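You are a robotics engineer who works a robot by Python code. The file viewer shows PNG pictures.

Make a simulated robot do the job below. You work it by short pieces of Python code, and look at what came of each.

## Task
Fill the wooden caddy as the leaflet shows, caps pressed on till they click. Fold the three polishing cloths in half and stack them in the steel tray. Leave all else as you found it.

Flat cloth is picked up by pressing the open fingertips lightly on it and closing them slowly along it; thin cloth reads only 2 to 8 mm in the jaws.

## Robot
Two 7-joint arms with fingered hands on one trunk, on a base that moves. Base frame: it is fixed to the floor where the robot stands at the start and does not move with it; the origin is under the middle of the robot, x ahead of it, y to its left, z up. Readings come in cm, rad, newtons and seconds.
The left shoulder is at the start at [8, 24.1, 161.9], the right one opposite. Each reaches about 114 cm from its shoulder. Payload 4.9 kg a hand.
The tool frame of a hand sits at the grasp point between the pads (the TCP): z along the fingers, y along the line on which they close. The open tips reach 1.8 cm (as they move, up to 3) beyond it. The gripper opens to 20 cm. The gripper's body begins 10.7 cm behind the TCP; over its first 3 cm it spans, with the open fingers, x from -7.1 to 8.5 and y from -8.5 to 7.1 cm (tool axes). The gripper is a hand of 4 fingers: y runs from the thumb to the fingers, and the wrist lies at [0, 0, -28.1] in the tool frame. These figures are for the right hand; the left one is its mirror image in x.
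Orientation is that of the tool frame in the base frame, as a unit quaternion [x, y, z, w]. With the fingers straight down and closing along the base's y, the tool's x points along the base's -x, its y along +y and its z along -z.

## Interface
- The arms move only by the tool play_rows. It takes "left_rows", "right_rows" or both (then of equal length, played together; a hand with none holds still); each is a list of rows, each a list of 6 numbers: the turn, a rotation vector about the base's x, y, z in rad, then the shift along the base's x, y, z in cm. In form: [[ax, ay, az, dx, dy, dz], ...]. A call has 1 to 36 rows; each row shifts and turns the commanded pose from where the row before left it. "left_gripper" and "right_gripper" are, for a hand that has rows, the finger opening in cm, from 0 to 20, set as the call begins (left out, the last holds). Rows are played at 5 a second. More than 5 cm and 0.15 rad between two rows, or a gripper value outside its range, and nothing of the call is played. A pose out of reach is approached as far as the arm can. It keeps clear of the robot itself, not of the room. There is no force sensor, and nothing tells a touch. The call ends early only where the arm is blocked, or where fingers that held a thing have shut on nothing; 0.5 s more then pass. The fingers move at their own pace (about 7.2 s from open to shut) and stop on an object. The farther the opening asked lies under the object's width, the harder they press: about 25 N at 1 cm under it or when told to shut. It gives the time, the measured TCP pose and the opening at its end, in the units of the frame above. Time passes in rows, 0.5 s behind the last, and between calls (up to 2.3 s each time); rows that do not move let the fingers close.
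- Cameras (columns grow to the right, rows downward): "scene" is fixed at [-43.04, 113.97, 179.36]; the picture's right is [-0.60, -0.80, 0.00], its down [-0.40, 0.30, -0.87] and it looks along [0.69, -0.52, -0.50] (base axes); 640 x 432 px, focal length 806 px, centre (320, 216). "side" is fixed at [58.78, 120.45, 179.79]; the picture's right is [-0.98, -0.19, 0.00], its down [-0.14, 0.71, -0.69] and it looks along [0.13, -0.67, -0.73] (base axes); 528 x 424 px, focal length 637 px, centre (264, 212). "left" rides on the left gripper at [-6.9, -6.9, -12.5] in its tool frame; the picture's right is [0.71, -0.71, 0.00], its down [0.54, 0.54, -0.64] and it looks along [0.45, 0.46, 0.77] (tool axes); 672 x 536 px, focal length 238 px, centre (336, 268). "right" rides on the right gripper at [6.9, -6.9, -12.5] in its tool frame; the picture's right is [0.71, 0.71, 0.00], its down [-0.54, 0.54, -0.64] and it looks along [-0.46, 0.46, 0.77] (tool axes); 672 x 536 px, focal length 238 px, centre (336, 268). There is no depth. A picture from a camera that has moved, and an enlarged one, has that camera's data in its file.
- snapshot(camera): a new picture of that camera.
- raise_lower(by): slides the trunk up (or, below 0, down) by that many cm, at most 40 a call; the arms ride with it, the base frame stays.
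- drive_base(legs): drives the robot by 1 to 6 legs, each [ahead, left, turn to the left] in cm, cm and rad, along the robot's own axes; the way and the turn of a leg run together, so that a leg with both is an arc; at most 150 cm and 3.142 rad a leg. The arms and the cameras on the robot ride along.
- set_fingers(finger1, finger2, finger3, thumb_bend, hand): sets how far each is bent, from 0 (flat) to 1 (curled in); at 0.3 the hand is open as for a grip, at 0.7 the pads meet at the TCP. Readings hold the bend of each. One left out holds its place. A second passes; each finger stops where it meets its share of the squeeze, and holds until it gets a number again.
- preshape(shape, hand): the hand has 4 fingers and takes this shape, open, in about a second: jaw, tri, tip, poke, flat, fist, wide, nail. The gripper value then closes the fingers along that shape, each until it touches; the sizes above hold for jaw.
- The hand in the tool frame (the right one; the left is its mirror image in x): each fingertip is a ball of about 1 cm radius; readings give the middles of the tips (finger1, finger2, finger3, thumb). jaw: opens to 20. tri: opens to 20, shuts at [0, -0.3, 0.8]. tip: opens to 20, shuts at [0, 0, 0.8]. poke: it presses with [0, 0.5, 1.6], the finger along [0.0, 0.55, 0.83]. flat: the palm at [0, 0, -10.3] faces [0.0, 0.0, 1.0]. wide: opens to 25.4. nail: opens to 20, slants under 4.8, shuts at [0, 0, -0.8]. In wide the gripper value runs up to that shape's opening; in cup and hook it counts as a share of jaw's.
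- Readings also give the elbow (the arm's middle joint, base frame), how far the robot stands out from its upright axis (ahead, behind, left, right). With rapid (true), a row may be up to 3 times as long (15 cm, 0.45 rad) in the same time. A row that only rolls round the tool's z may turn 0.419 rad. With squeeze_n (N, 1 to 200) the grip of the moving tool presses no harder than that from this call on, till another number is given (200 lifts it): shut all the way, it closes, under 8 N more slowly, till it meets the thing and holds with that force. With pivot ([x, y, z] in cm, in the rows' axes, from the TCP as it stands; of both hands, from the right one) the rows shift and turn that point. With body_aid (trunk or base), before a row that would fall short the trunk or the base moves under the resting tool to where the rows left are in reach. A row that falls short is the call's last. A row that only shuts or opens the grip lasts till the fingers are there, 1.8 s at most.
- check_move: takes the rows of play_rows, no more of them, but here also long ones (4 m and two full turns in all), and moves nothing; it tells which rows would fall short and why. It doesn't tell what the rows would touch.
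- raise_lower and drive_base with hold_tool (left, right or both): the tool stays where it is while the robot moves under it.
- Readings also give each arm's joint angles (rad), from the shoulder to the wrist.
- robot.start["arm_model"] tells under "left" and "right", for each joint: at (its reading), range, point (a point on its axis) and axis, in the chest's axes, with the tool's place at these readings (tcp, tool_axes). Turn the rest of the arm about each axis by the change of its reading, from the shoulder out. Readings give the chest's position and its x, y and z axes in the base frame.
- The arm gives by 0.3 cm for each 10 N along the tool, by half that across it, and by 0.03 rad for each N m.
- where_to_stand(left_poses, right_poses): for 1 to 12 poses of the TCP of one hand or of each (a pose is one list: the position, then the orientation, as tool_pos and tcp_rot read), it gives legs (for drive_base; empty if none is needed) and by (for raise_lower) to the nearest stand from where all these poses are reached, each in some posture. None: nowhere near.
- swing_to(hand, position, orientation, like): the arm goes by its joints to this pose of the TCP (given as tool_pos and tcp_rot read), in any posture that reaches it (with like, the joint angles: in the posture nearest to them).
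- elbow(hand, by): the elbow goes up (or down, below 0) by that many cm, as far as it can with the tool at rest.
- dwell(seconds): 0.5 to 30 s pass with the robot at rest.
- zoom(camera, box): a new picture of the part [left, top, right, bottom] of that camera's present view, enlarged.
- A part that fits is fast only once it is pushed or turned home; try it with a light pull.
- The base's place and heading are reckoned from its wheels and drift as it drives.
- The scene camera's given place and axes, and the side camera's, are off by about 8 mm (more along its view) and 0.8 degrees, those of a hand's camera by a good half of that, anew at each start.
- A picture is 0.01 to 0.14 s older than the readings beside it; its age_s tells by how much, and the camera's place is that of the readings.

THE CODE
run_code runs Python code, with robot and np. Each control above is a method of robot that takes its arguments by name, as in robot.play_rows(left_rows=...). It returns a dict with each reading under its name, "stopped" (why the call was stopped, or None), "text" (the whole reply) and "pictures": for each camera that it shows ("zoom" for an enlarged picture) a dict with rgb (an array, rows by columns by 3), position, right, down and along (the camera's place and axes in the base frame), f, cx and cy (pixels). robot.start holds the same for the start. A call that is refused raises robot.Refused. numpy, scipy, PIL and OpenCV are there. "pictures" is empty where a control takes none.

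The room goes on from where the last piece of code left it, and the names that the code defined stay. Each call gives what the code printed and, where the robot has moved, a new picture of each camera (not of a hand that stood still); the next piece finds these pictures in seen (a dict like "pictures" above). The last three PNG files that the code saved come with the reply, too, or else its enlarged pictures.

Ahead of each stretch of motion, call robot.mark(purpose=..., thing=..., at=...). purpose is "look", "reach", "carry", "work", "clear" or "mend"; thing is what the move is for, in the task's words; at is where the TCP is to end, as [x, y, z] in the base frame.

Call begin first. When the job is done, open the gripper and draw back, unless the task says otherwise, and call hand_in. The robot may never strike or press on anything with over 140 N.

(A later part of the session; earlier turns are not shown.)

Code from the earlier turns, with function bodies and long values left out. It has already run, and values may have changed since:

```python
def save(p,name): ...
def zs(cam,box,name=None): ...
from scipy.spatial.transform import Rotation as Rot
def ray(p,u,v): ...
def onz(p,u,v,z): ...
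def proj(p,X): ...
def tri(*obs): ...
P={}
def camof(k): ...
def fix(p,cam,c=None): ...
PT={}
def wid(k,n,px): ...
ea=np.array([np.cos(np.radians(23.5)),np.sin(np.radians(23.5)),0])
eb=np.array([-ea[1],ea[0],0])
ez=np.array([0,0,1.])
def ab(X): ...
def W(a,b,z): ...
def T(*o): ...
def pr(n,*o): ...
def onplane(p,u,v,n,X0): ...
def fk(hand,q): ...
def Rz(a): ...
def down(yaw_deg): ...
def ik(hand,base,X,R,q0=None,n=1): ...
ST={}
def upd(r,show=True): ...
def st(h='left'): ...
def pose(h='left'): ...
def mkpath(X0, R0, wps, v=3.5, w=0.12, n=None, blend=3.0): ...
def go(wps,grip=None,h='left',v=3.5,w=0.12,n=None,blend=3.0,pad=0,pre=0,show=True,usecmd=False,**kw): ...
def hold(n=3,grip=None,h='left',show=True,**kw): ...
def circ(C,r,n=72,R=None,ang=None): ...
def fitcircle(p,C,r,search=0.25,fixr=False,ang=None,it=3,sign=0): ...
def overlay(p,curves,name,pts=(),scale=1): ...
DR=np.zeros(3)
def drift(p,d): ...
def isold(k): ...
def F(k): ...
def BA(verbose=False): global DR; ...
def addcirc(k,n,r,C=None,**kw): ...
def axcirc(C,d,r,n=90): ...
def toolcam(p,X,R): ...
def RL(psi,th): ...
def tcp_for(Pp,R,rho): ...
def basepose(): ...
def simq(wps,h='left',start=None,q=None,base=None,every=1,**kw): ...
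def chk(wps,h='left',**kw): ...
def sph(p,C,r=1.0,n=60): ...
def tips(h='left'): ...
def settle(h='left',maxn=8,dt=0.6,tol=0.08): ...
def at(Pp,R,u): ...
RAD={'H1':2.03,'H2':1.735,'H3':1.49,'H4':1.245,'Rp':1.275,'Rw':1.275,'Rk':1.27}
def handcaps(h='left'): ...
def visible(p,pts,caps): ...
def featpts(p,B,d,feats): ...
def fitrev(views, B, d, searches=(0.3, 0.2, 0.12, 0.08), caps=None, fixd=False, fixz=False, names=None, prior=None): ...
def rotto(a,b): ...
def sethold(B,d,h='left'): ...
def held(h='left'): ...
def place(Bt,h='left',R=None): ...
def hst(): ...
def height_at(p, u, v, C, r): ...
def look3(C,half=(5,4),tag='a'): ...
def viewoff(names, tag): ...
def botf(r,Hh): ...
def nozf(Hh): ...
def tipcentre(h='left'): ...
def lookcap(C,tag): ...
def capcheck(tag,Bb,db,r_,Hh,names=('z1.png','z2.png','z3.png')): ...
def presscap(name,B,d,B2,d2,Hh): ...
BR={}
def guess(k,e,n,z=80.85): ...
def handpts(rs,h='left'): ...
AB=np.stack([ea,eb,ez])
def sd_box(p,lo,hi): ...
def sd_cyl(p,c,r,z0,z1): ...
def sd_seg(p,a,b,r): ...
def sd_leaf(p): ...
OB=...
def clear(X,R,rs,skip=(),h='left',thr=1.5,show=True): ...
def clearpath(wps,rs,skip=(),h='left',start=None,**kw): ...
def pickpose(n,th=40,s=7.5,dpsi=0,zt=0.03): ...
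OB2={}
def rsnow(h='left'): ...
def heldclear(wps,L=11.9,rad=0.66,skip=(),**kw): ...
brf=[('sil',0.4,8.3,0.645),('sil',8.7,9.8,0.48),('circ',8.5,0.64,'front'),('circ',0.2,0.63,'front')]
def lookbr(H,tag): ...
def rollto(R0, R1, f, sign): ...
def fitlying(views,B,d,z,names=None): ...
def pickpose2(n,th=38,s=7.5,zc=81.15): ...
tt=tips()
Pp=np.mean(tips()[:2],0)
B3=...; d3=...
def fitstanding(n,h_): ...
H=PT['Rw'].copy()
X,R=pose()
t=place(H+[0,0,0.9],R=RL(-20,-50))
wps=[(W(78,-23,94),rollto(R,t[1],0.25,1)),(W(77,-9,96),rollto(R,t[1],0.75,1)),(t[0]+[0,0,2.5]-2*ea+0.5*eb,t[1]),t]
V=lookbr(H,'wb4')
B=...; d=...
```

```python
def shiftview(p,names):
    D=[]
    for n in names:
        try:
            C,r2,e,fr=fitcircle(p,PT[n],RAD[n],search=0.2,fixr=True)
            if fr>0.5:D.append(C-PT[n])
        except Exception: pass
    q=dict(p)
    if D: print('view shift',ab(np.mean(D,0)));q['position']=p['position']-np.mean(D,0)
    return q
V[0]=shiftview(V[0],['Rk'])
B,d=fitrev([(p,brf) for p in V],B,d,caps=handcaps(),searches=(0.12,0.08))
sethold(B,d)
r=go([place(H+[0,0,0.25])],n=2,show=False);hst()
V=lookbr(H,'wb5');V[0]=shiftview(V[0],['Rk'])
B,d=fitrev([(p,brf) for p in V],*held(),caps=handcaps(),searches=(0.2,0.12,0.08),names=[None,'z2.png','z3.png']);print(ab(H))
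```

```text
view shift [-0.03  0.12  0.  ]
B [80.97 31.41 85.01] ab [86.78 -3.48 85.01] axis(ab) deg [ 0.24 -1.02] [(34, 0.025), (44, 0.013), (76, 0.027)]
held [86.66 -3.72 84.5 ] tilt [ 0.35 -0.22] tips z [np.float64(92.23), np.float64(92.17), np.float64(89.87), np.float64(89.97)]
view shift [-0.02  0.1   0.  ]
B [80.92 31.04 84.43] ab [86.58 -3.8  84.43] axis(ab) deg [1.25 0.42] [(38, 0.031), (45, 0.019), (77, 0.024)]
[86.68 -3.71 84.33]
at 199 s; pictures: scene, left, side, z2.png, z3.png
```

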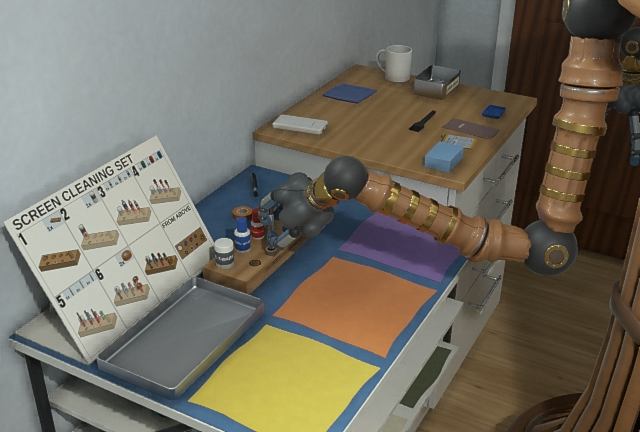

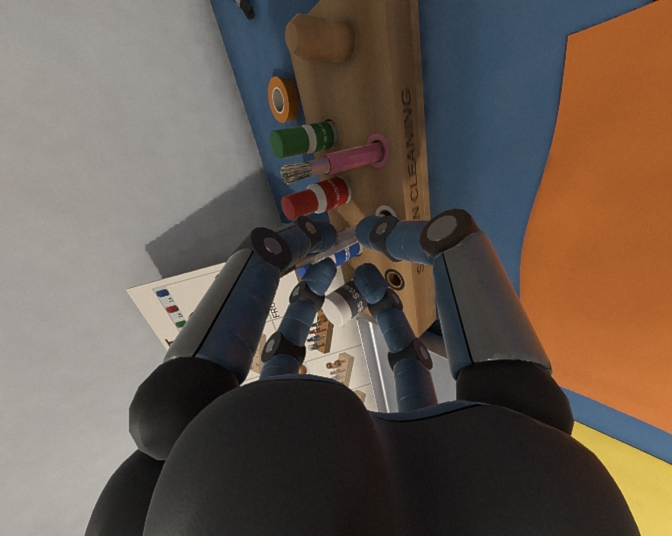

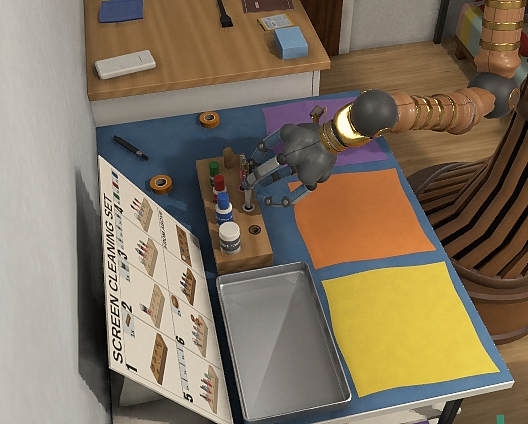

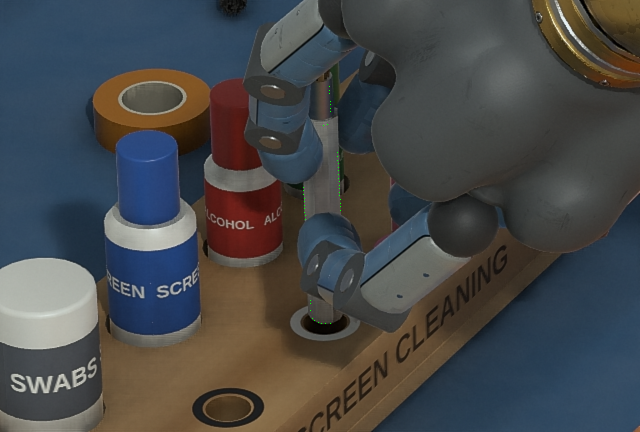

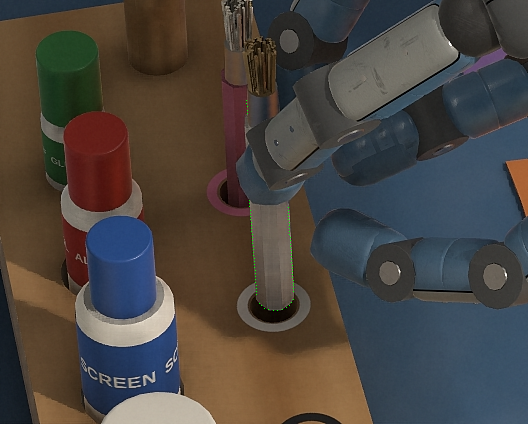

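```python
B0,d0=held();sethold((B+B0)/2,(d+d0)/np.linalg.norm(d+d0))
r=go([place(H+[0,0,-0.3]),place([H[0],H[1],81.55])],v=0.9,blend=0.2);hst()
V=lookbr(H,'wb6')
B,d=fitrev([(p,[('sil',3.2,8.3,0.645)]+brf[1:3]) for p in V],*held(),caps=handcaps(),searches=(0.2,0.12,0.08),names=[None,'z2.png','z3.png'])
```

```text
t 200.9 left [78.64, 31.08, 89.09] ab [84.51 -2.86 89.09] [0.32, 0.853, 0.168, 0.377] gap 1.79 fingers bend [0.65, 0.65, 0.63, 0.63]
  tips [[-1.9, 0.0, 1.08], [0.08, 1.95, 1.11], [2.78, -0.1, 0.82], [-0.03, -2.79, 0.82]] q [-0.18, -0.166, 1.693, 1.943, 0.81, -1.37, -0.017] el [34.3, -2.5, 95.9] base [18.87, -28.08, -0.514] chest [19.26, -27.89, 139.9]
held [86.59 -3.66 81.64] tilt [-0.16  0.21] tips z [np.float64(89.4), np.float64(89.34), np.float64(87.01), np.float64(87.09)]
B [80.75 31.17 81.74] ab [86.48 -3.61 81.74] axis(ab) deg [0.97 0.41] [(36, 0.007), (35, 0.023), (30, 0.021)]
at 201 s; pictures: scene, left, side, z2.png, z3.png
```

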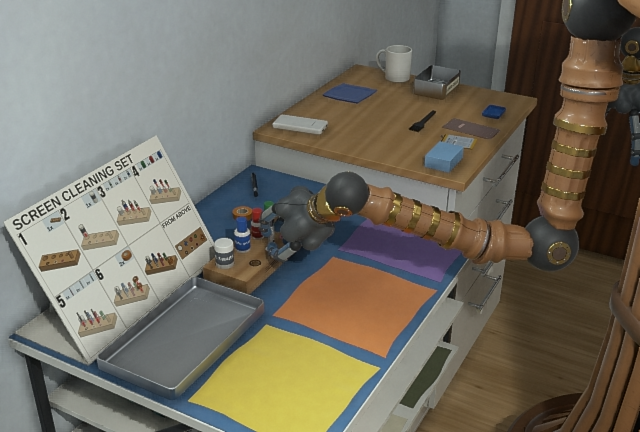

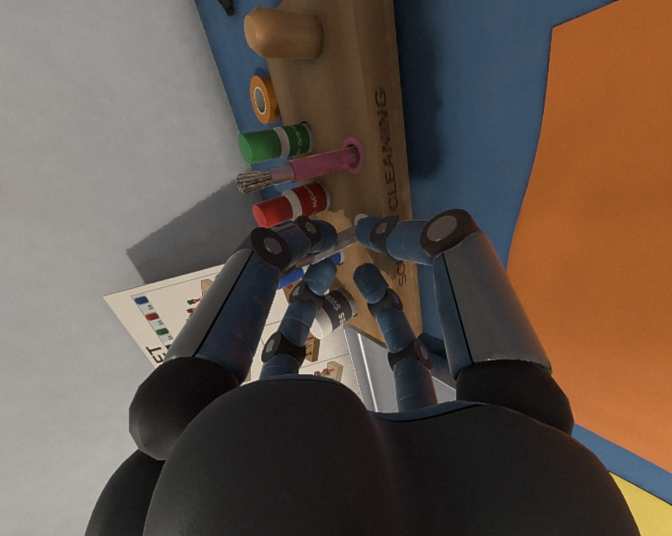

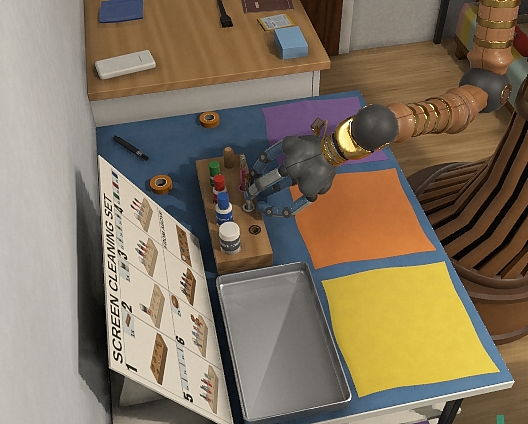

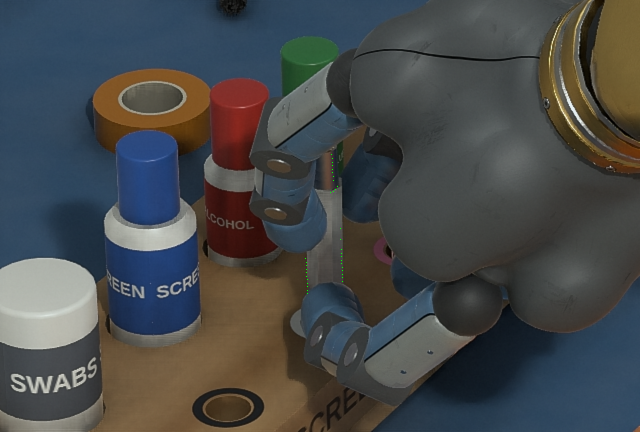

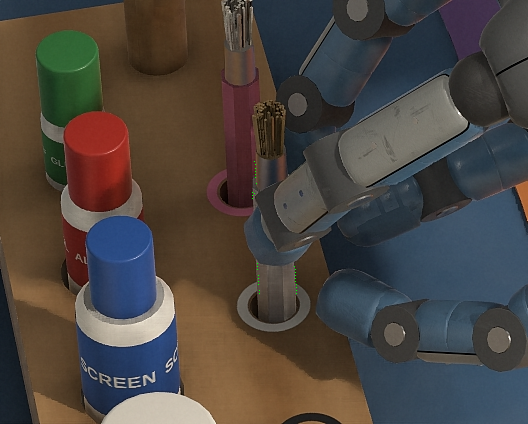

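```python
X,R=pose();OB['in_white']=OB2['in_white']
robot.mark(purpose='clear',thing='white brush',at=list(X-4*R[:,2]))
r=hold(4,grip=3.3);print(rsnow())
def armclear(wps,h='left',start=None,q=None,base=None,skip=(),**kw):
    X,R=pose(h) if start is None else start;q=np.array(ST[h+'_joint angles']) if q is None else q;base=base or basepose()
    Q=[];best={};em=0
    for i,row in enumerate(mkpath(X,R,wps,**kw)):
        X=X+np.array(row[3:]);R=Rot.from_rotvec(row[:3]).as_matrix()@R
        q,e,el=ik(h,base,X,R,q);Q.append(q);em=max(em,e)
        wr=X-28.1*R[:,2];p=(el+np.outer(np.linspace(0,1,12),wr-el))@AB.T
        for n,fn in OB.items():
            v=fn(p).min()-6.0
            if n not in skip and v<5 and(n not in best or v<best[n][0]):best[n]=(round(float(v),1),i)
    Q=np.array(Q);print(len(Q),'rows; min',Q.min(0),'max',Q.max(0),'end',q,'err %.2f'%em,'elbow',el,'forearm',best)
    return (X,R),q
Gp,Rp=pickpose2('black')
back=np.array([R[0,2],R[1,2],0]);back/=np.linalg.norm(back)
wps=[(X-4.0*back+[0,0,3.0],R),(W(86,-12,102),rollto(R,Rp,0.35,-1)),(W(103,-27,95),rollto(R,Rp,0.85,-1)),(Gp+[0,0,6],Rp),(Gp+[0,0,1.9],Rp)]
armclear(wps,w=0.135);clearpath(wps,rsnow(),w=0.135);chk(wps,w=0.135)
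```

```text
t 202.5 left [78.65, 31.06, 89.1] ab [84.51 -2.88 89.1 ] [0.32, 0.853, 0.167, 0.377] gap 3.27 jaw bend [0.63, 0.63, 0.63, 0.63]
  tips [[-2.58, 0.0, 0.8], [-0.04, 2.65, 0.77], [2.61, -0.03, 0.83], [-0.01, -2.62, 0.8]] q [-0.182, -0.168, 1.693, 1.943, 0.808, -1.37, -0.016] el [34.2, -2.5, 95.9] base [18.87, -28.08, -0.514] chest [19.25, -27.89, 139.9]
[2.58, 2.6503018695990086, 2.6101724080987445, 2.6200190838999626]
25 rows; min [-1.75 -0.66  1.67  1.12  0.81 -1.59 -0.04] max [-0.08 -0.15  2.52  2.14  0.93 -1.24  2.95] end [-1.75 -0.64  2.52  1.12  0.91 -1.24  2.95] err 2.85 elbow [ 58.7   10.03 106.1 ] forearm {}
clearance 25 rows {'in_white': (0.18, 0, 0), 'b_black': (1.08, 0, 24), 'table': (1.71, 0, 24)}
left hand would fall short: row 23 (row 23: joint 3, 7 at its end (1 is at the shoulder); short by 2.0 cm and 0.087 rad; another posture of the arm reaches the last pose; with body_aid the robot looks for a place from which the rows are in reach)
left fingertips at the last pose, as now bent (base frame): [[112.6, 16.3, 83.1], [110.7, 13.2, 83.1], [113.2, 11.7, 85.3], [115.1, 14.8, 85.3]]
at 203 s; pictures: scene, left, side
```

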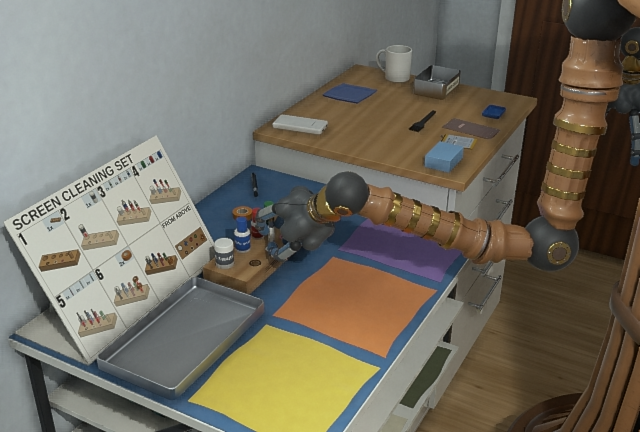

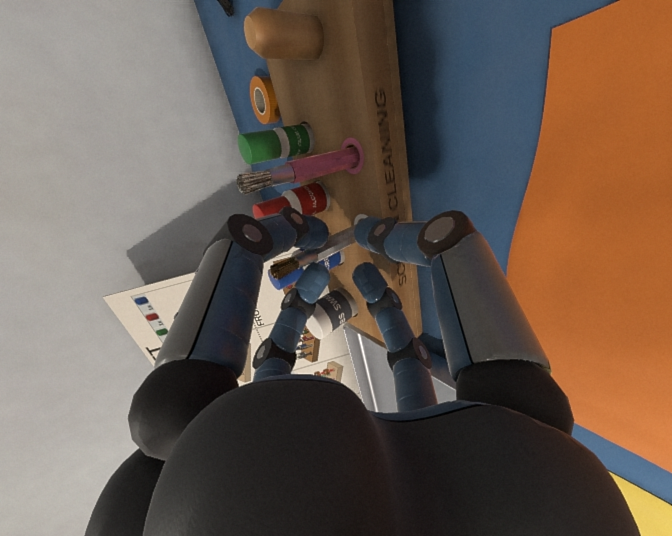

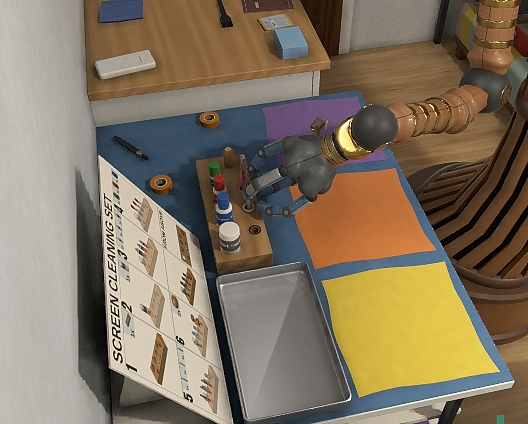

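```python
X,R=pose();Rw_=RL(150,36)
for nm,wps in {
 'a':[(X-4.0*back+[0,0,3.0],R),(W(77,-10,96),rollto(R,Rw_,0.25,-1)),(W(81,-23,96),rollto(R,Rw_,0.8,-1)),(W(101,-29,95),Rp),(Gp+[0,0,6],Rp),(Gp+[0,0,1.9],Rp)],
 'b':[(X-4.0*back+[0,0,3.0],R),(W(78,-14,96),rollto(R,Rp,0.2,-1)),(W(83,-25,96),rollto(R,Rp,0.6,-1)),(W(101,-29,95),Rp),(Gp+[0,0,6],Rp),(Gp+[0,0,1.9],Rp)]}.items():
    print(nm);s,q=armclear(wps,w=0.135);clearpath(wps,rsnow(),w=0.135);chk(wps,w=0.135)
    globals()['wps_'+nm]=wps
```

```text
a
32 rows; min [-0.16 -0.22  0.71  1.17  0.22 -1.84 -0.04] max [ 0.64  0.65  1.69  2.32  0.82 -1.4   2.75] end [ 0.64  0.64  0.71  1.17  0.23 -1.5   2.63] err 0.00 elbow [ 66.89  -4.8  106.12] forearm {}
clearance 32 rows {'in_white': (0.18, 0, 0), 'b_black': (1.08, 0, 31), 'table': (1.71, 0, 31)}
every row is in reach
left fingertips at the last pose, as now bent (base frame): [[112.5, 16.3, 83.0], [110.7, 13.2, 83.0], [113.1, 11.7, 85.3], [115.0, 14.8, 85.3]]
b
28 rows; min [-0.16 -0.24  0.97  1.18  0.06 -1.88 -0.04] max [ 0.53  0.74  1.69  2.29  0.82 -1.4   2.58] end [ 0.53  0.72  0.97  1.18  0.07 -1.52  2.51] err 0.00 elbow [ 69.44  -7.36 108.09] forearm {}
clearance 28 rows {'in_white': (0.18, 0, 0), 'b_black': (1.08, 0, 27), 'table': (1.71, 0, 27)}
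every row is in reach
left fingertips at the last pose, as now bent (base frame): [[112.6, 16.4, 83.0], [110.7, 13.3, 83.0], [113.2, 11.8, 85.3], [115.1, 14.9, 85.3]]
at 203 s; pictures: scene, side
```

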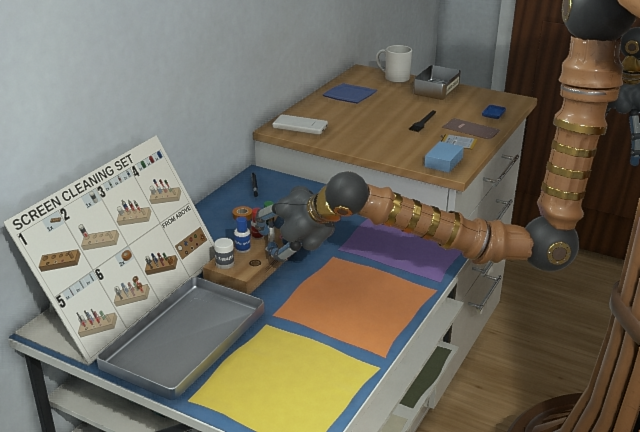

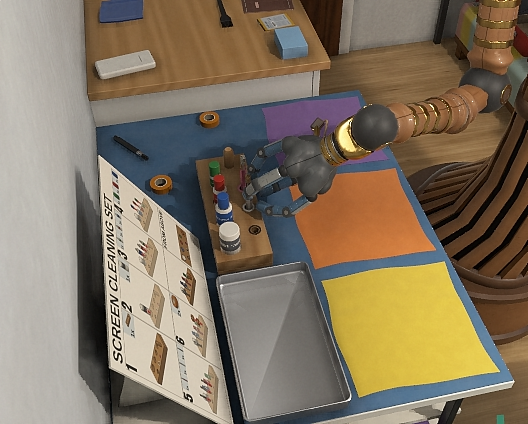

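```python
robot.mark(purpose='reach',thing='black brush',at=list(Gp))
wps=wps_b[:-1]+[(Gp+[0,0,3.0],Rp)]
r=go(wps,w=0.135)
B,d=BR['black']
V=look3(B+7*d,tag='kb1');P['l_kb1']=zs('left',[250,160,430,305]);V[0]=F('l_kb1')
B1,d1=fitrev([(V[0],brf[:2]),(F('l_kb'),brf[:3]),(F('l_g1b'),brf[:3])],B,d,caps=None,searches=(0.2,0.12),names=['z1.png',None,None])
save(V[1],'z2.png');print(ab(B),[ab(t) for t in tips()])
```

```text
t 209.4 left [112.45, 14.31, 85.87] ab [108.83 -31.72  85.87] [0.746, -0.583, 0.32, -0.039] gap 3.31 jaw bend [0.63, 0.63, 0.63, 0.63]
  tips [[-2.58, 0.0, 0.8], [-0.01, 2.73, 0.8], [2.61, -0.03, 0.83], [-0.01, -2.62, 0.8]] q [0.393, 1.14, 1.707, 1.21, -0.543, -1.445, 2.082] el [78.3, -11.5, 120.7] base [18.87, -28.08, -0.514] chest [19.55, -27.97, 139.85]
B [118.25  10.89  80.87] ab [112.78 -37.17  80.87] axis(ab) deg [-33.83  46.2 ] [(74, 0.039), (128, 0.012), (102, 0.038)]
[112.75 -37.19  81.  ] [array([109.76, -29.88,  84.12]), array([106.66, -31.98,  84.05]), array([108.5 , -34.39,  86.35]), array([111.48, -32.23,  86.36])]
at 209 s; pictures: scene, left, side, z1.png, z2.png
```

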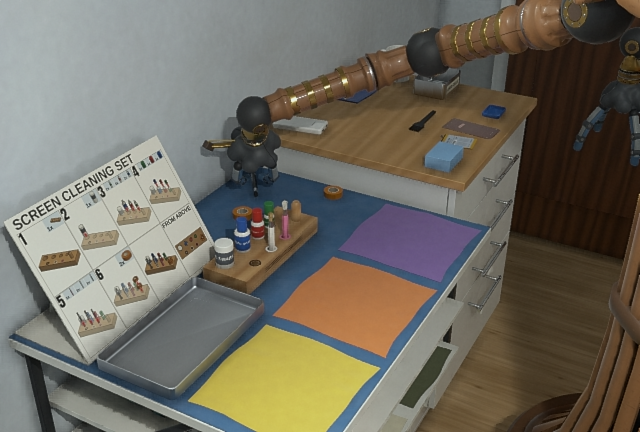

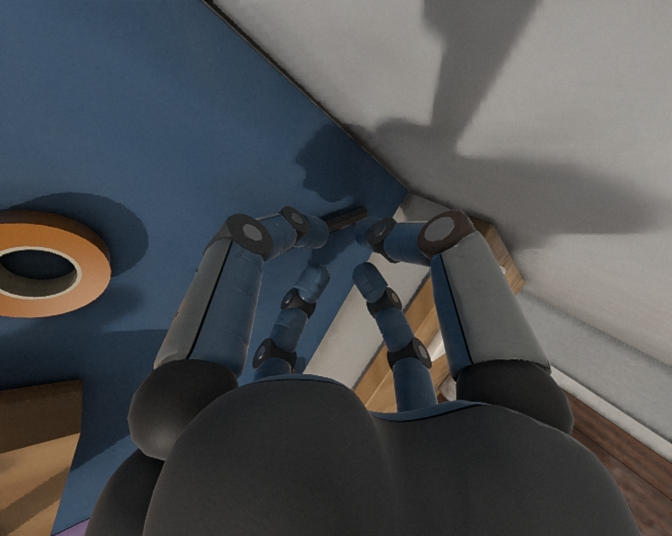

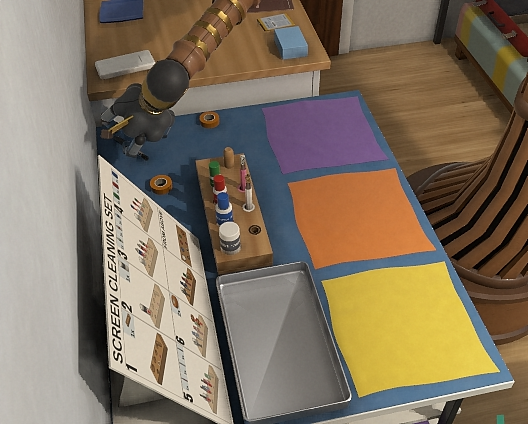

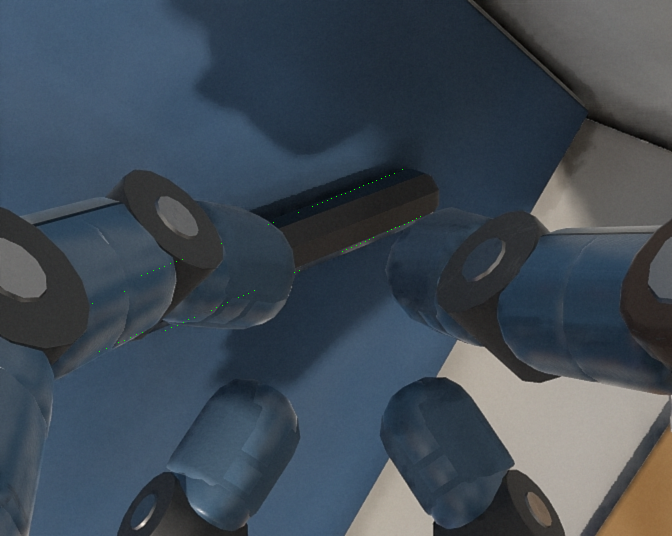

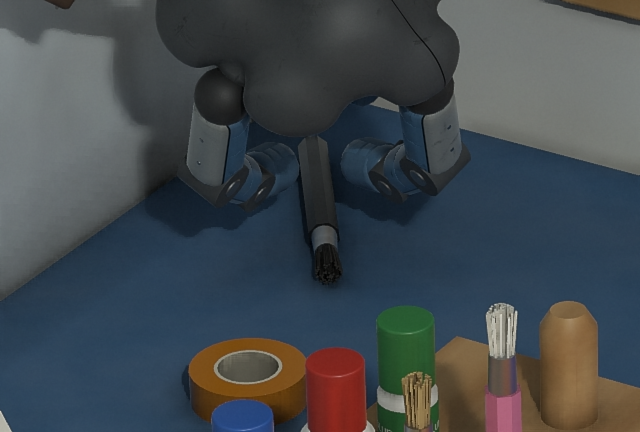

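```python
Gp,Rp=pickpose2('black',zc=81.05)
r=go([(Gp+[0,0,1.1],Rp),(Gp,Rp)],v=1.0,blend=0.3,grip=2.95);print('short',pose()[0]-Gp,[ab(t) for t in tips()])
r=upd(robot.set_fingers(finger1=0.7,finger2=0.7,hand='left'));settle(dt=0.5);tt=tips();print([ab(t) for t in tt],np.linalg.norm(tt[0]-tt[1]))
P['l_kb2']=zs('left',[250,160,430,305],'z1.png');P['sc_kb2']=zs('scene',[220,160,292,215],'z2.png')
```

```text
t 211.0 left [112.45, 14.39, 82.97] ab [108.86 -31.64  82.97] [0.747, -0.579, 0.324, -0.039] gap 2.93 jaw bend [0.65, 0.64, 0.64, 0.64]
  tips [[-2.35, -0.07, 0.83], [0.04, 2.36, 0.82], [2.4, 0.02, 0.77], [-0.01, -2.52, 0.82]] q [0.415, 1.108, 1.719, 1.148, -0.517, -1.398, 2.08] el [77.7, -10.5, 119.4] base [18.87, -28.08, -0.514] chest [19.5, -27.97, 139.85]
short [0.01 0.04 0.13] [array([109.8 , -30.03,  81.32]), array([107.02, -32.  ,  81.32]), array([108.53, -34.1 ,  83.41]), array([111.43, -32.14,  83.41])]
settled 1 212.4 [0.65, 0.65, 0.64, 0.64] [[-2.14, -0.05, 0.84], [-0.01, 2.07, 0.89], [2.4, 0.02, 0.77], [-0.01, -2.52, 0.82]]
[array([109.75, -30.26,  81.34]), array([107.34, -32.05,  81.32]), array([108.55, -34.14,  83.36]), array([111.44, -32.18,  83.36])] 3.005628054167718
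at 212 s; pictures: scene, left, side, z1.png, z2.png
```

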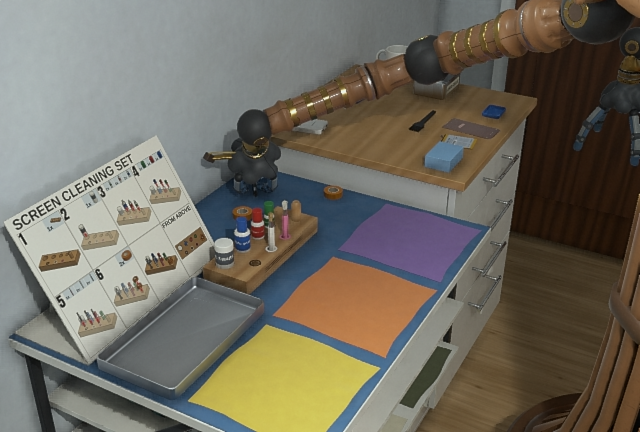

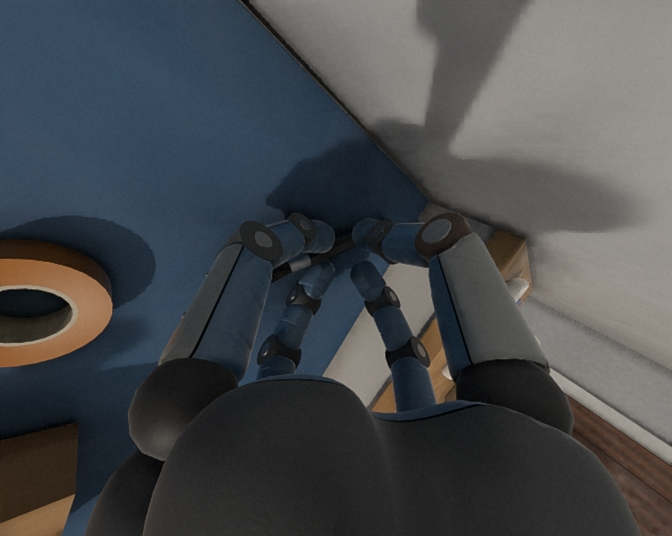

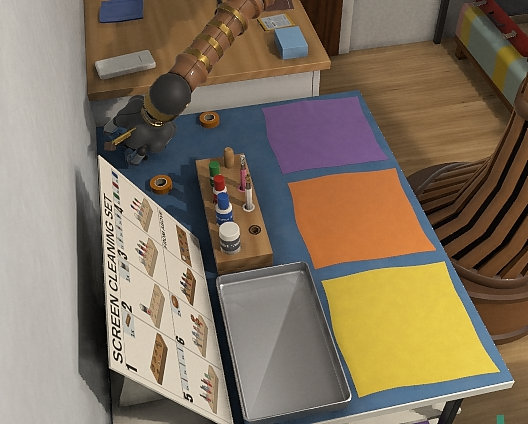

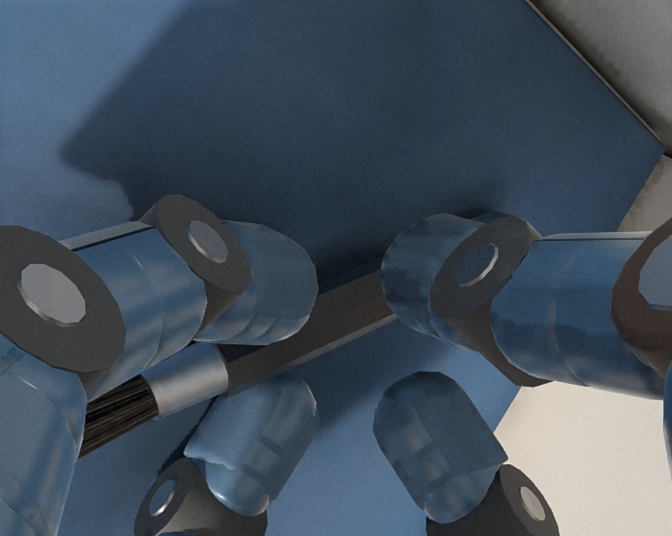

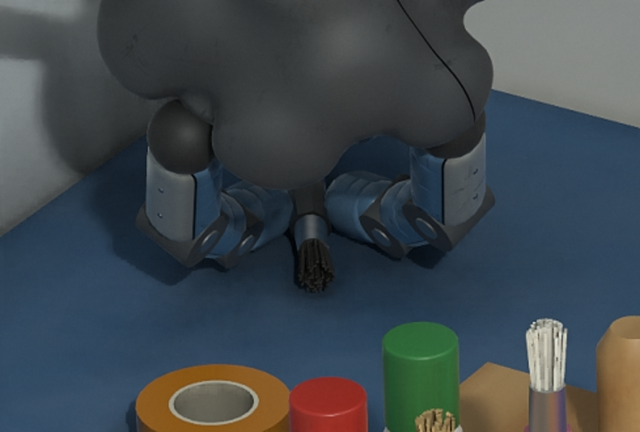

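```python
X,R=pose()
r=go([(X+[0,0,0.06],R)],n=1,pad=2,usecmd=True,show=False);tt=tips();print([ab(t) for t in tt[:2]],np.linalg.norm(tt[0]-tt[1]),ST['left_fingertips'])
if np.linalg.norm(tt[0]-tt[1])<2.92:
    robot.mark(purpose='carry',thing='black brush',at=list(W(84,3,90)))
    X,R=pose();r=go([(X+[0,0,0.8],R),(X+[0,0,5.5]-1.0*ea,R)],v=1.5,blend=0.5);tt=tips();print(np.linalg.norm(tt[0]-tt[1]))
    V=look3(B+6*d+[0,0,5],tag='kb3');P['l_kb3']=zs('left',[250,160,430,305]);V[0]=F('l_kb3')
    Pp=np.mean(tips()[:2],0)
    B3,d3=fitrev([(p,brf) for p in V],Pp-[0,0,0.45]-7.5*d,d+[0,0,0.05],caps=handcaps(),searches=(0.3,0.2,0.1),names=['z1.png','z2.png','z3.png'],prior=lambda B,d:np.array([np.cross(Pp-B,d)[2]*2]))
    print('pinch s',(Pp-B3)@d3,'off',np.linalg.norm(np.cross(Pp-B3,d3)))
```

```text
[array([109.75, -30.25,  81.47]), array([107.33, -32.04,  81.45])] 3.005628054167719 [[-2.14, -0.05, 0.84], [-0.01, 2.07, 0.89], [2.4, 0.02, 0.77], [-0.01, -2.52, 0.82]]
at 213 s; pictures: scene, side
```

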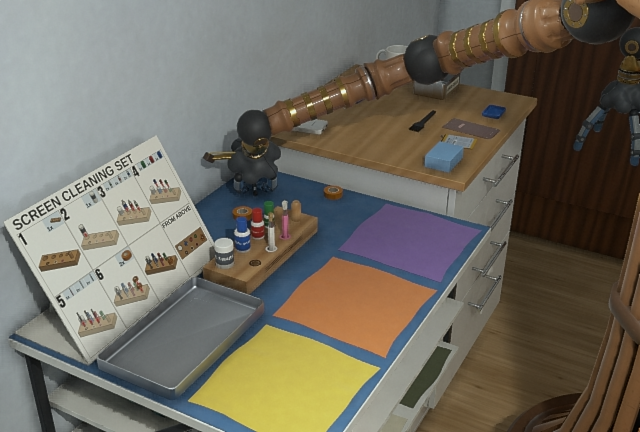

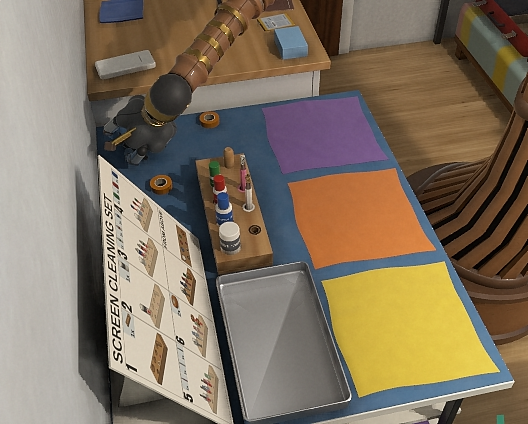

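```python
r=upd(robot.set_fingers(finger1=0.7,finger2=0.7,hand='left'));settle(dt=0.5);tt=tips();print([ab(t) for t in tt[:2]],np.linalg.norm(tt[0]-tt[1]))
P['l_kb2']=zs('left',[250,160,430,305],'z1.png');P['sc_kb2']=zs('scene',[220,160,292,215],'z2.png')
```

```text
settled 1 214.5 [0.65, 0.65, 0.64, 0.64] [[-1.93, -0.07, 1.04], [0.05, 1.97, 0.88], [2.4, 0.02, 0.77], [-0.01, -2.52, 0.82]]
[array([109.79, -30.54,  81.42]), array([107.42, -32.1 ,  81.53])] 2.8473847650080586
at 215 s; pictures: scene, side, z1.png, z2.png
```

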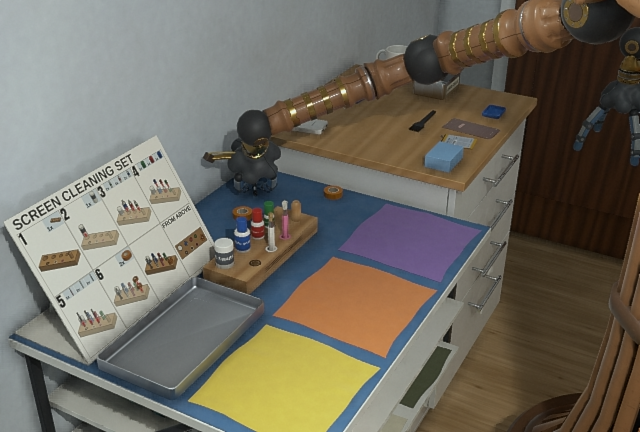

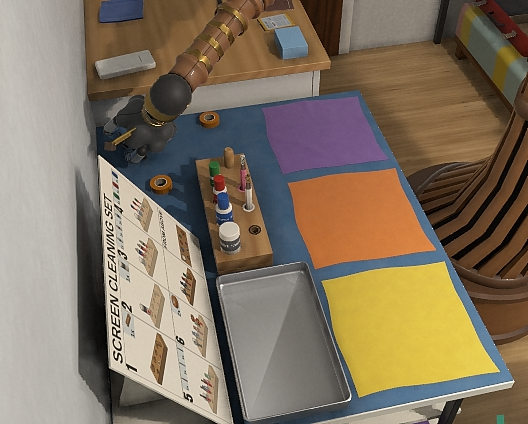

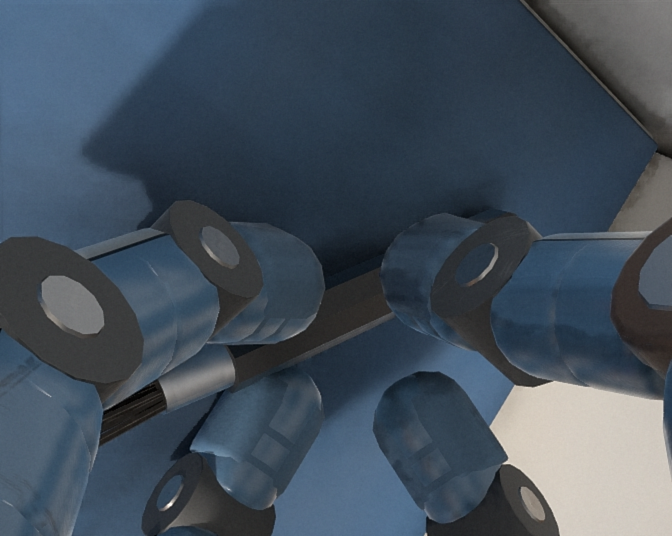

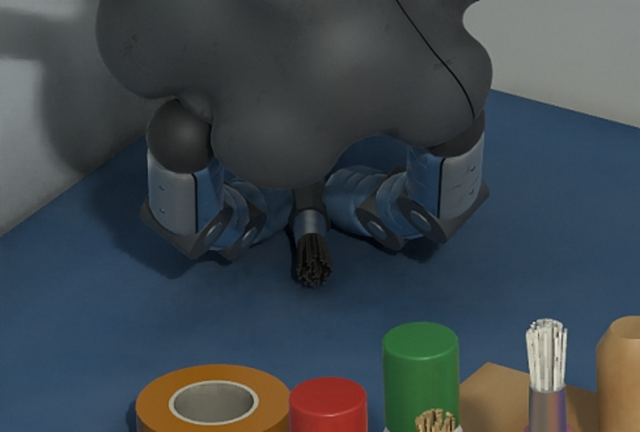

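```python
robot.mark(purpose='carry',thing='black brush',at=list(W(84,3,90)))
X,R=pose();r=go([(X+[0,0,0.8],R),(X+[0,0,5.5]-1.0*ea,R)],v=1.5,blend=0.5);tt=tips();print(np.linalg.norm(tt[0]-tt[1]))
V=look3(B+6*d+[0,0,5],tag='kb3');P['l_kb3']=zs('left',[250,160,430,305]);V[0]=F('l_kb3')
Pp=np.mean(tips()[:2],0)
B3,d3=fitrev([(p,brf) for p in V],Pp-[0,0,0.5]-7.5*d,d+[0,0,0.05],caps=handcaps(),searches=(0.3,0.2,0.1),names=['z1.png','z2.png','z3.png'],prior=lambda B,d:np.array([np.cross(Pp-B,d)[2]*2]))
print('pinch s',(Pp-B3)@d3,'off',np.linalg.norm(np.cross(Pp-B3,d3)))
```

```text
t 216.0 left [111.58, 13.95, 88.53] ab [107.89 -31.7   88.53] [0.747, -0.578, 0.327, -0.04] gap 1.6 fingers bend [0.65, 0.65, 0.64, 0.64]
  tips [[-1.93, -0.07, 1.04], [0.05, 1.97, 0.88], [2.4, 0.02, 0.77], [-0.01, -2.52, 0.82]] q [0.358, 1.168, 1.716, 1.302, -0.546, -1.503, 2.072] el [78.7, -13.0, 121.8] base [18.87, -28.08, -0.514] chest [19.54, -27.97, 139.89]
2.8473847650080555
B [117.2   10.04  85.32] ab [111.49 -37.52  85.32] axis(ab) deg [-30.72  47.65] [(47, 0.017), (37, 0.03), (16, 0.038)]
pinch s 7.449339276978917 off 0.5657757443656787
at 216 s; pictures: scene, left, side, z1.png, z2.png, z3.png
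```

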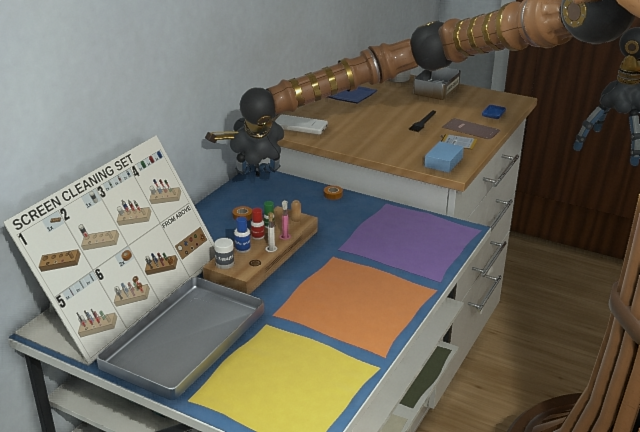

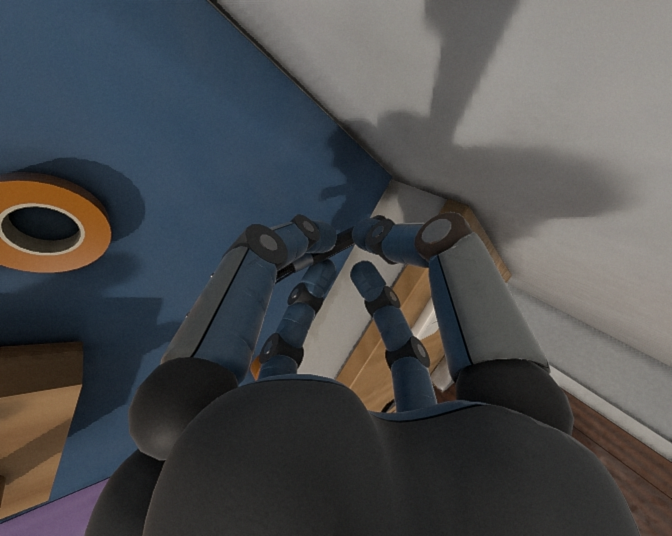

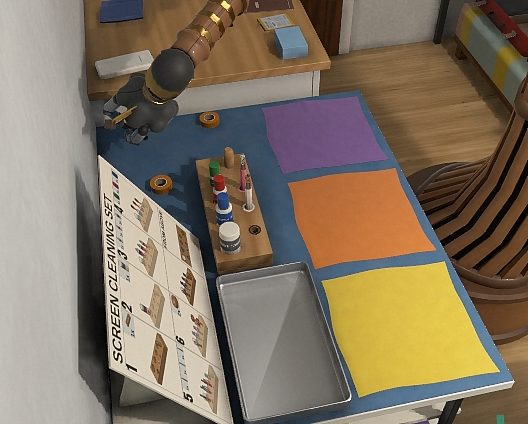

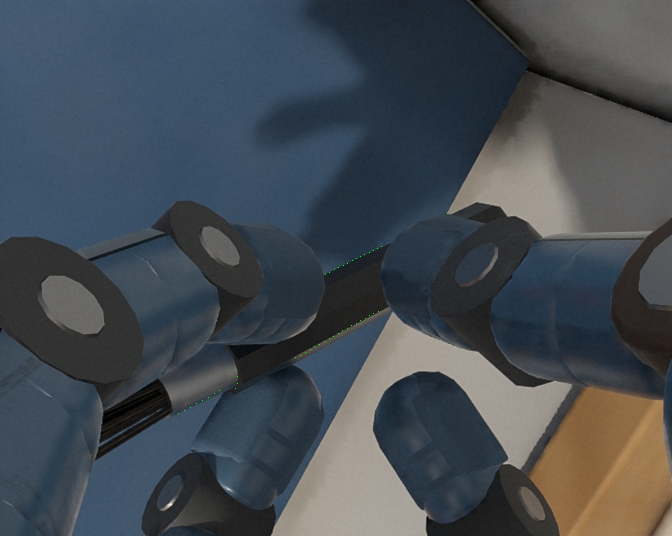

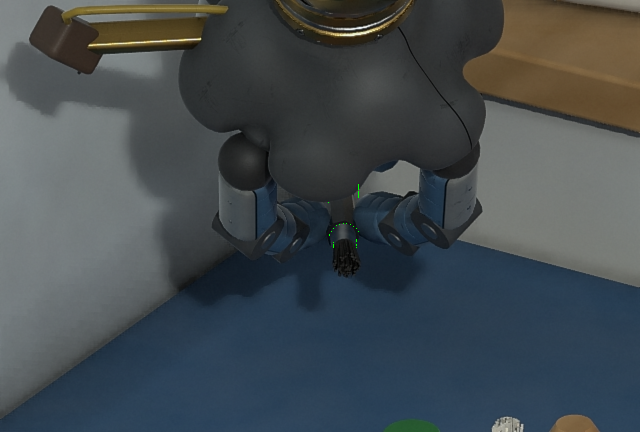

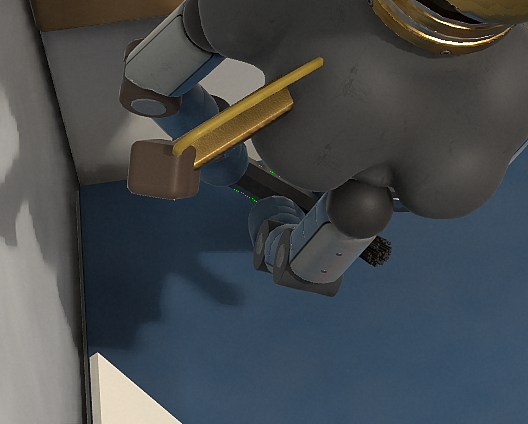

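```python
sethold(B3,d3);OB.pop('b_black',None)
fitstanding('white','Rw')
H=PT['Rk'].copy();X,R=pose()
t=place(H+[0,0,0.9],R=RL(-15,-50))
wps_a=[(W(102,-25,100),rollto(R,t[1],0.15,1)),(W(84,-6,105),rollto(R,t[1],0.8,1)),(t[0]+[0,0,5]-1.5*ea+0.5*eb,t[1]),t]
wps_b=[(W(100,-29,97),rollto(R,t[1],0.1,1)),(W(80,-21,98),rollto(R,t[1],0.5,1)),(W(78,-3,97),rollto(R,t[1],0.9,1)),(t[0]+[0,0,2.5]-2*ea+0.5*eb,t[1]),t]
for wps in(wps_a,wps_b):
    armclear(wps,w=0.13);clearpath(wps,rsnow(),w=0.13);heldclear(wps,w=0.13);chk(wps,w=0.13)
clear(*place([H[0],H[1],81.5],R=t[1]),[2.8]*4)
```

```text
Traceback (most recent call last):
  File "code108", line 3, in <module>
    fitstanding('white','Rw')
    ~~~~~~~~~~~^^^^^^^^^^^^^^
  File "code97", line 4, in fitstanding
    Hc=PT[h_];V=look3(Hc+[0,0,4],tag='st');fe=[('sil',3.2,8.3,0.645),('sil',8.7,9.8,0.48),('circ',8.5,0.64,'front')]
                ~~~~~^^^^^^^^^^^^^^^^^^^^^
  File "code46", line 14, in look3
    key=k+'_'+tag;P[key]=zs(cam,[int(u-hu),int(v-hv),int(u+hu),int(v+hv)]);out.append(F(key))
                         ~~^^^^^^^^^^^^^^^^^^^^^^^^^^^^^^^^^^^^^^^^^^^^^^^
  File "code2", line 2, in zs
    p=robot.zoom(camera=cam,box=box)['pictures']['zoom']
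      ~~~~~~~~~~^^^^^^^^^^^^^^^^^^^^
Refused: -1965 is not a number from 0 to 672
at 216 s; pictures: none, as the robot has not moved
```

```python
def look3(C,tag='a',cams=('left','scene','side'),mul=1.0):
    out=[]
    for cam,k,hf in [('left','l',4.5),('scene','sc',6),('side','si',6.5)]:
        if cam not in cams: out.append(None);continue
        full=robot.snapshot(camera=cam)['pictures'][cam];p=fix(full,cam)
        if cam!='left': p=drift(p,DR)
        u,v=proj(p,C);s=abs(p['f']/((np.array(C)-p['position'])@p['along']));Hh,Ww=full['rgb'].shape[:2]
        hv=min(max(hf*mul*s,Hh/12.),Hh/2);hu=hv*Ww/Hh
        u=np.clip(u,hu,Ww-hu);v=np.clip(v,hv,Hh-hv)
        key=k+'_'+tag;P[key]=zs(cam,[int(u-hu),int(v-hv),int(u+hu),int(v+hv)]);out.append(F(key))
    return out
fitstanding('white','Rw')
H=PT['Rk'].copy();X,R=pose()
t=place(H+[0,0,0.9],R=RL(-15,-50))
wps_a=[(W(102,-25,100),rollto(R,t[1],0.15,1)),(W(84,-6,105),rollto(R,t[1],0.8,1)),(t[0]+[0,0,5]-1.5*ea+0.5*eb,t[1]),t]
wps_b=[(W(100,-29,97),rollto(R,t[1],0.1,1)),(W(80,-21,98),rollto(R,t[1],0.5,1)),(W(78,-3,97),rollto(R,t[1],0.9,1)),(t[0]+[0,0,2.5]-2*ea+0.5*eb,t[1]),t]
for wps in(wps_a,wps_b):
    armclear(wps,w=0.13);clearpath(wps,rsnow(),w=0.13);heldclear(wps,w=0.13);chk(wps,w=0.13)
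clear(*place([H[0],H[1],81.5],R=t[1]),[2.8]*4);save(P['sc_st'],'z1.png')
```

```text
B [80.94 31.07 81.65] ab [86.61 -3.78 81.65] axis(ab) deg [-0.37  0.74] [(91, 0.018), (96, 0.03)]
25 rows; min [ 0.3   0.96  1.43  1.32 -0.61 -1.96 -1.08] max [ 0.66  1.28  1.82  2.16 -0.31 -1.52  2.04] end [ 0.65  1.05  1.82  1.91 -0.31 -1.84 -1.08] err 0.00 elbow [ 75.56  -2.02 117.03] forearm {}
clearance 25 rows {}
held clearance {'in_white': (1.05, 20), 'caddy': (0.9, 24)}
every row is in reach
left fingertips at the last pose, as now bent (base frame): [[78.1, 35.5, 92.8], [77.7, 38.4, 92.7], [75.3, 38.2, 90.7], [75.8, 34.8, 90.9]]
25 rows; min [ 0.06  0.91  1.63  1.34 -0.54 -1.96 -1.14] max [ 0.67  1.21  1.93  2.29 -0.28 -1.52  2.04] end [ 0.66  1.11  1.86  1.91 -0.36 -1.82 -1.14] err 0.00 elbow [ 76.47  -1.28 118.93] forearm {}
clearance 25 rows {}
held clearance {'caddy': (0.9, 24)}
every row is in reach
left fingertips at the last pose, as now bent (base frame): [[78.2, 35.5, 92.7], [77.7, 38.4, 92.6], [75.4, 38.2, 90.6], [75.9, 34.7, 90.8]]
{'caddy': (1.36, 0)}
at 216 s; pictures: scene, side, z1.png
```

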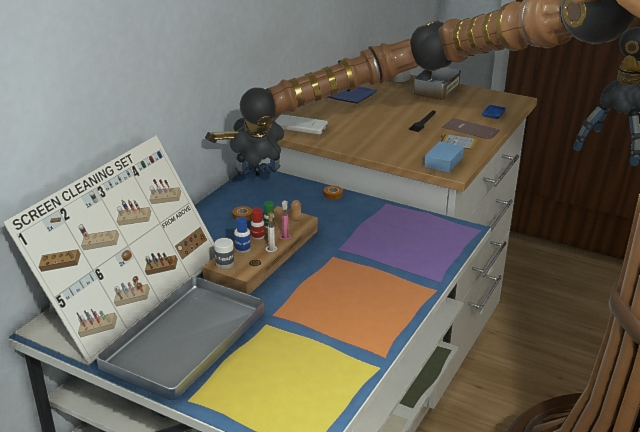

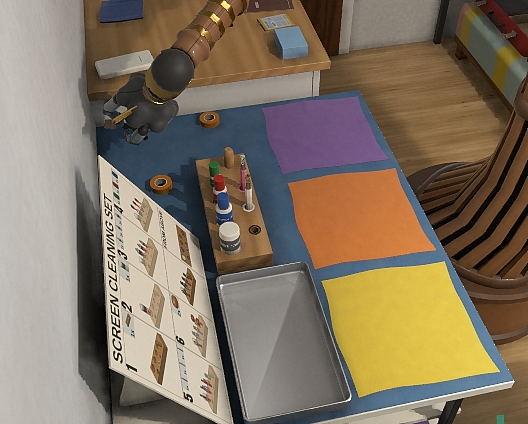

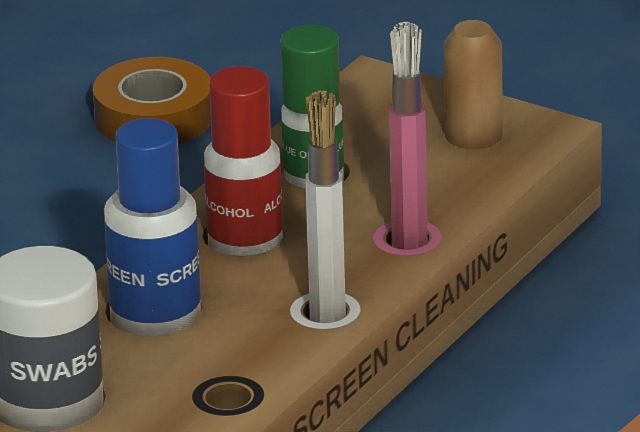

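```python
wps_c=[(W(98,-31,92),rollto(R,t[1],0.08,1)),(W(80,-26,92.5),rollto(R,t[1],0.42,1)),(W(78,-5,94),rollto(R,t[1],0.88,1)),(t[0]+[0,0,1.5]-2*ea+0.5*eb,t[1]),t]
wps=wps_c;armclear(wps,w=0.13);clearpath(wps,rsnow(),w=0.13);heldclear(wps,w=0.13);chk(wps,w=0.13)
```

```text
25 rows; min [-0.19  0.2   1.24  1.34 -0.54 -1.95 -0.33] max [ 0.7   1.16  1.91  2.24  0.5  -1.52  2.04] end [ 0.69  0.39  1.24  1.91  0.37 -1.82 -0.33] err 0.00 elbow [55.29 -4.15 99.05] forearm {}
clearance 25 rows {}
held clearance {'caddy': (0.9, 24)}
every row is in reach
left fingertips at the last pose, as now bent (base frame): [[78.1, 35.5, 92.8], [77.7, 38.4, 92.6], [75.4, 38.2, 90.7], [75.8, 34.7, 90.8]]
at 216 s; pictures: scene, side
```

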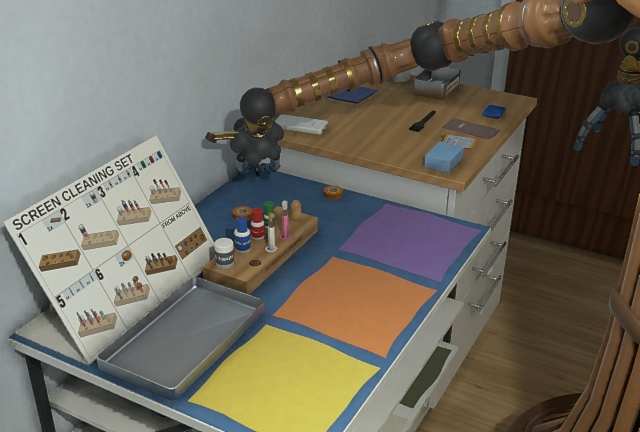

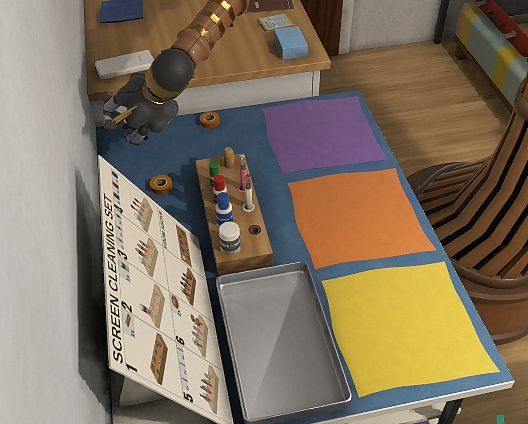

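```python
X,R=pose()
for q0 in ([0.33,1.35,1.95,1.3,-0.75,-1.4,2.05],[0.3,1.5,2.15,1.3,-0.95,-1.3,2.0]):
    q,e,el=ik('left',basepose(),X,R,q0);print(q,el);armclear(wps_b,q=q,w=0.13)
```

```text
[ 0.4   1.3   1.91  1.29 -0.74 -1.4   1.95] [ 80.99 -11.86 126.99]
25 rows; min [ 0.07  1.05  1.79  1.34 -0.73 -1.96 -1.14] max [ 0.67  1.34  1.93  2.29 -0.36 -1.42  1.91] end [ 0.66  1.11  1.86  1.91 -0.36 -1.82 -1.14] err 0.00 elbow [ 76.47  -1.28 118.93] forearm {}
[ 0.46  1.43  2.09  1.29 -0.9  -1.29  1.84] [ 82.12  -9.73 131.7 ]
25 rows; min [ 0.14  1.11  1.84  1.34 -0.89 -1.96 -1.14] max [ 0.67  1.52  2.09  2.29 -0.36 -1.31  1.8 ] end [ 0.66  1.11  1.86  1.91 -0.36 -1.82 -1.14] err 0.00 elbow [ 76.47  -1.28 118.93] forearm {}
at 216 s; pictures: none, as the robot has not moved
```

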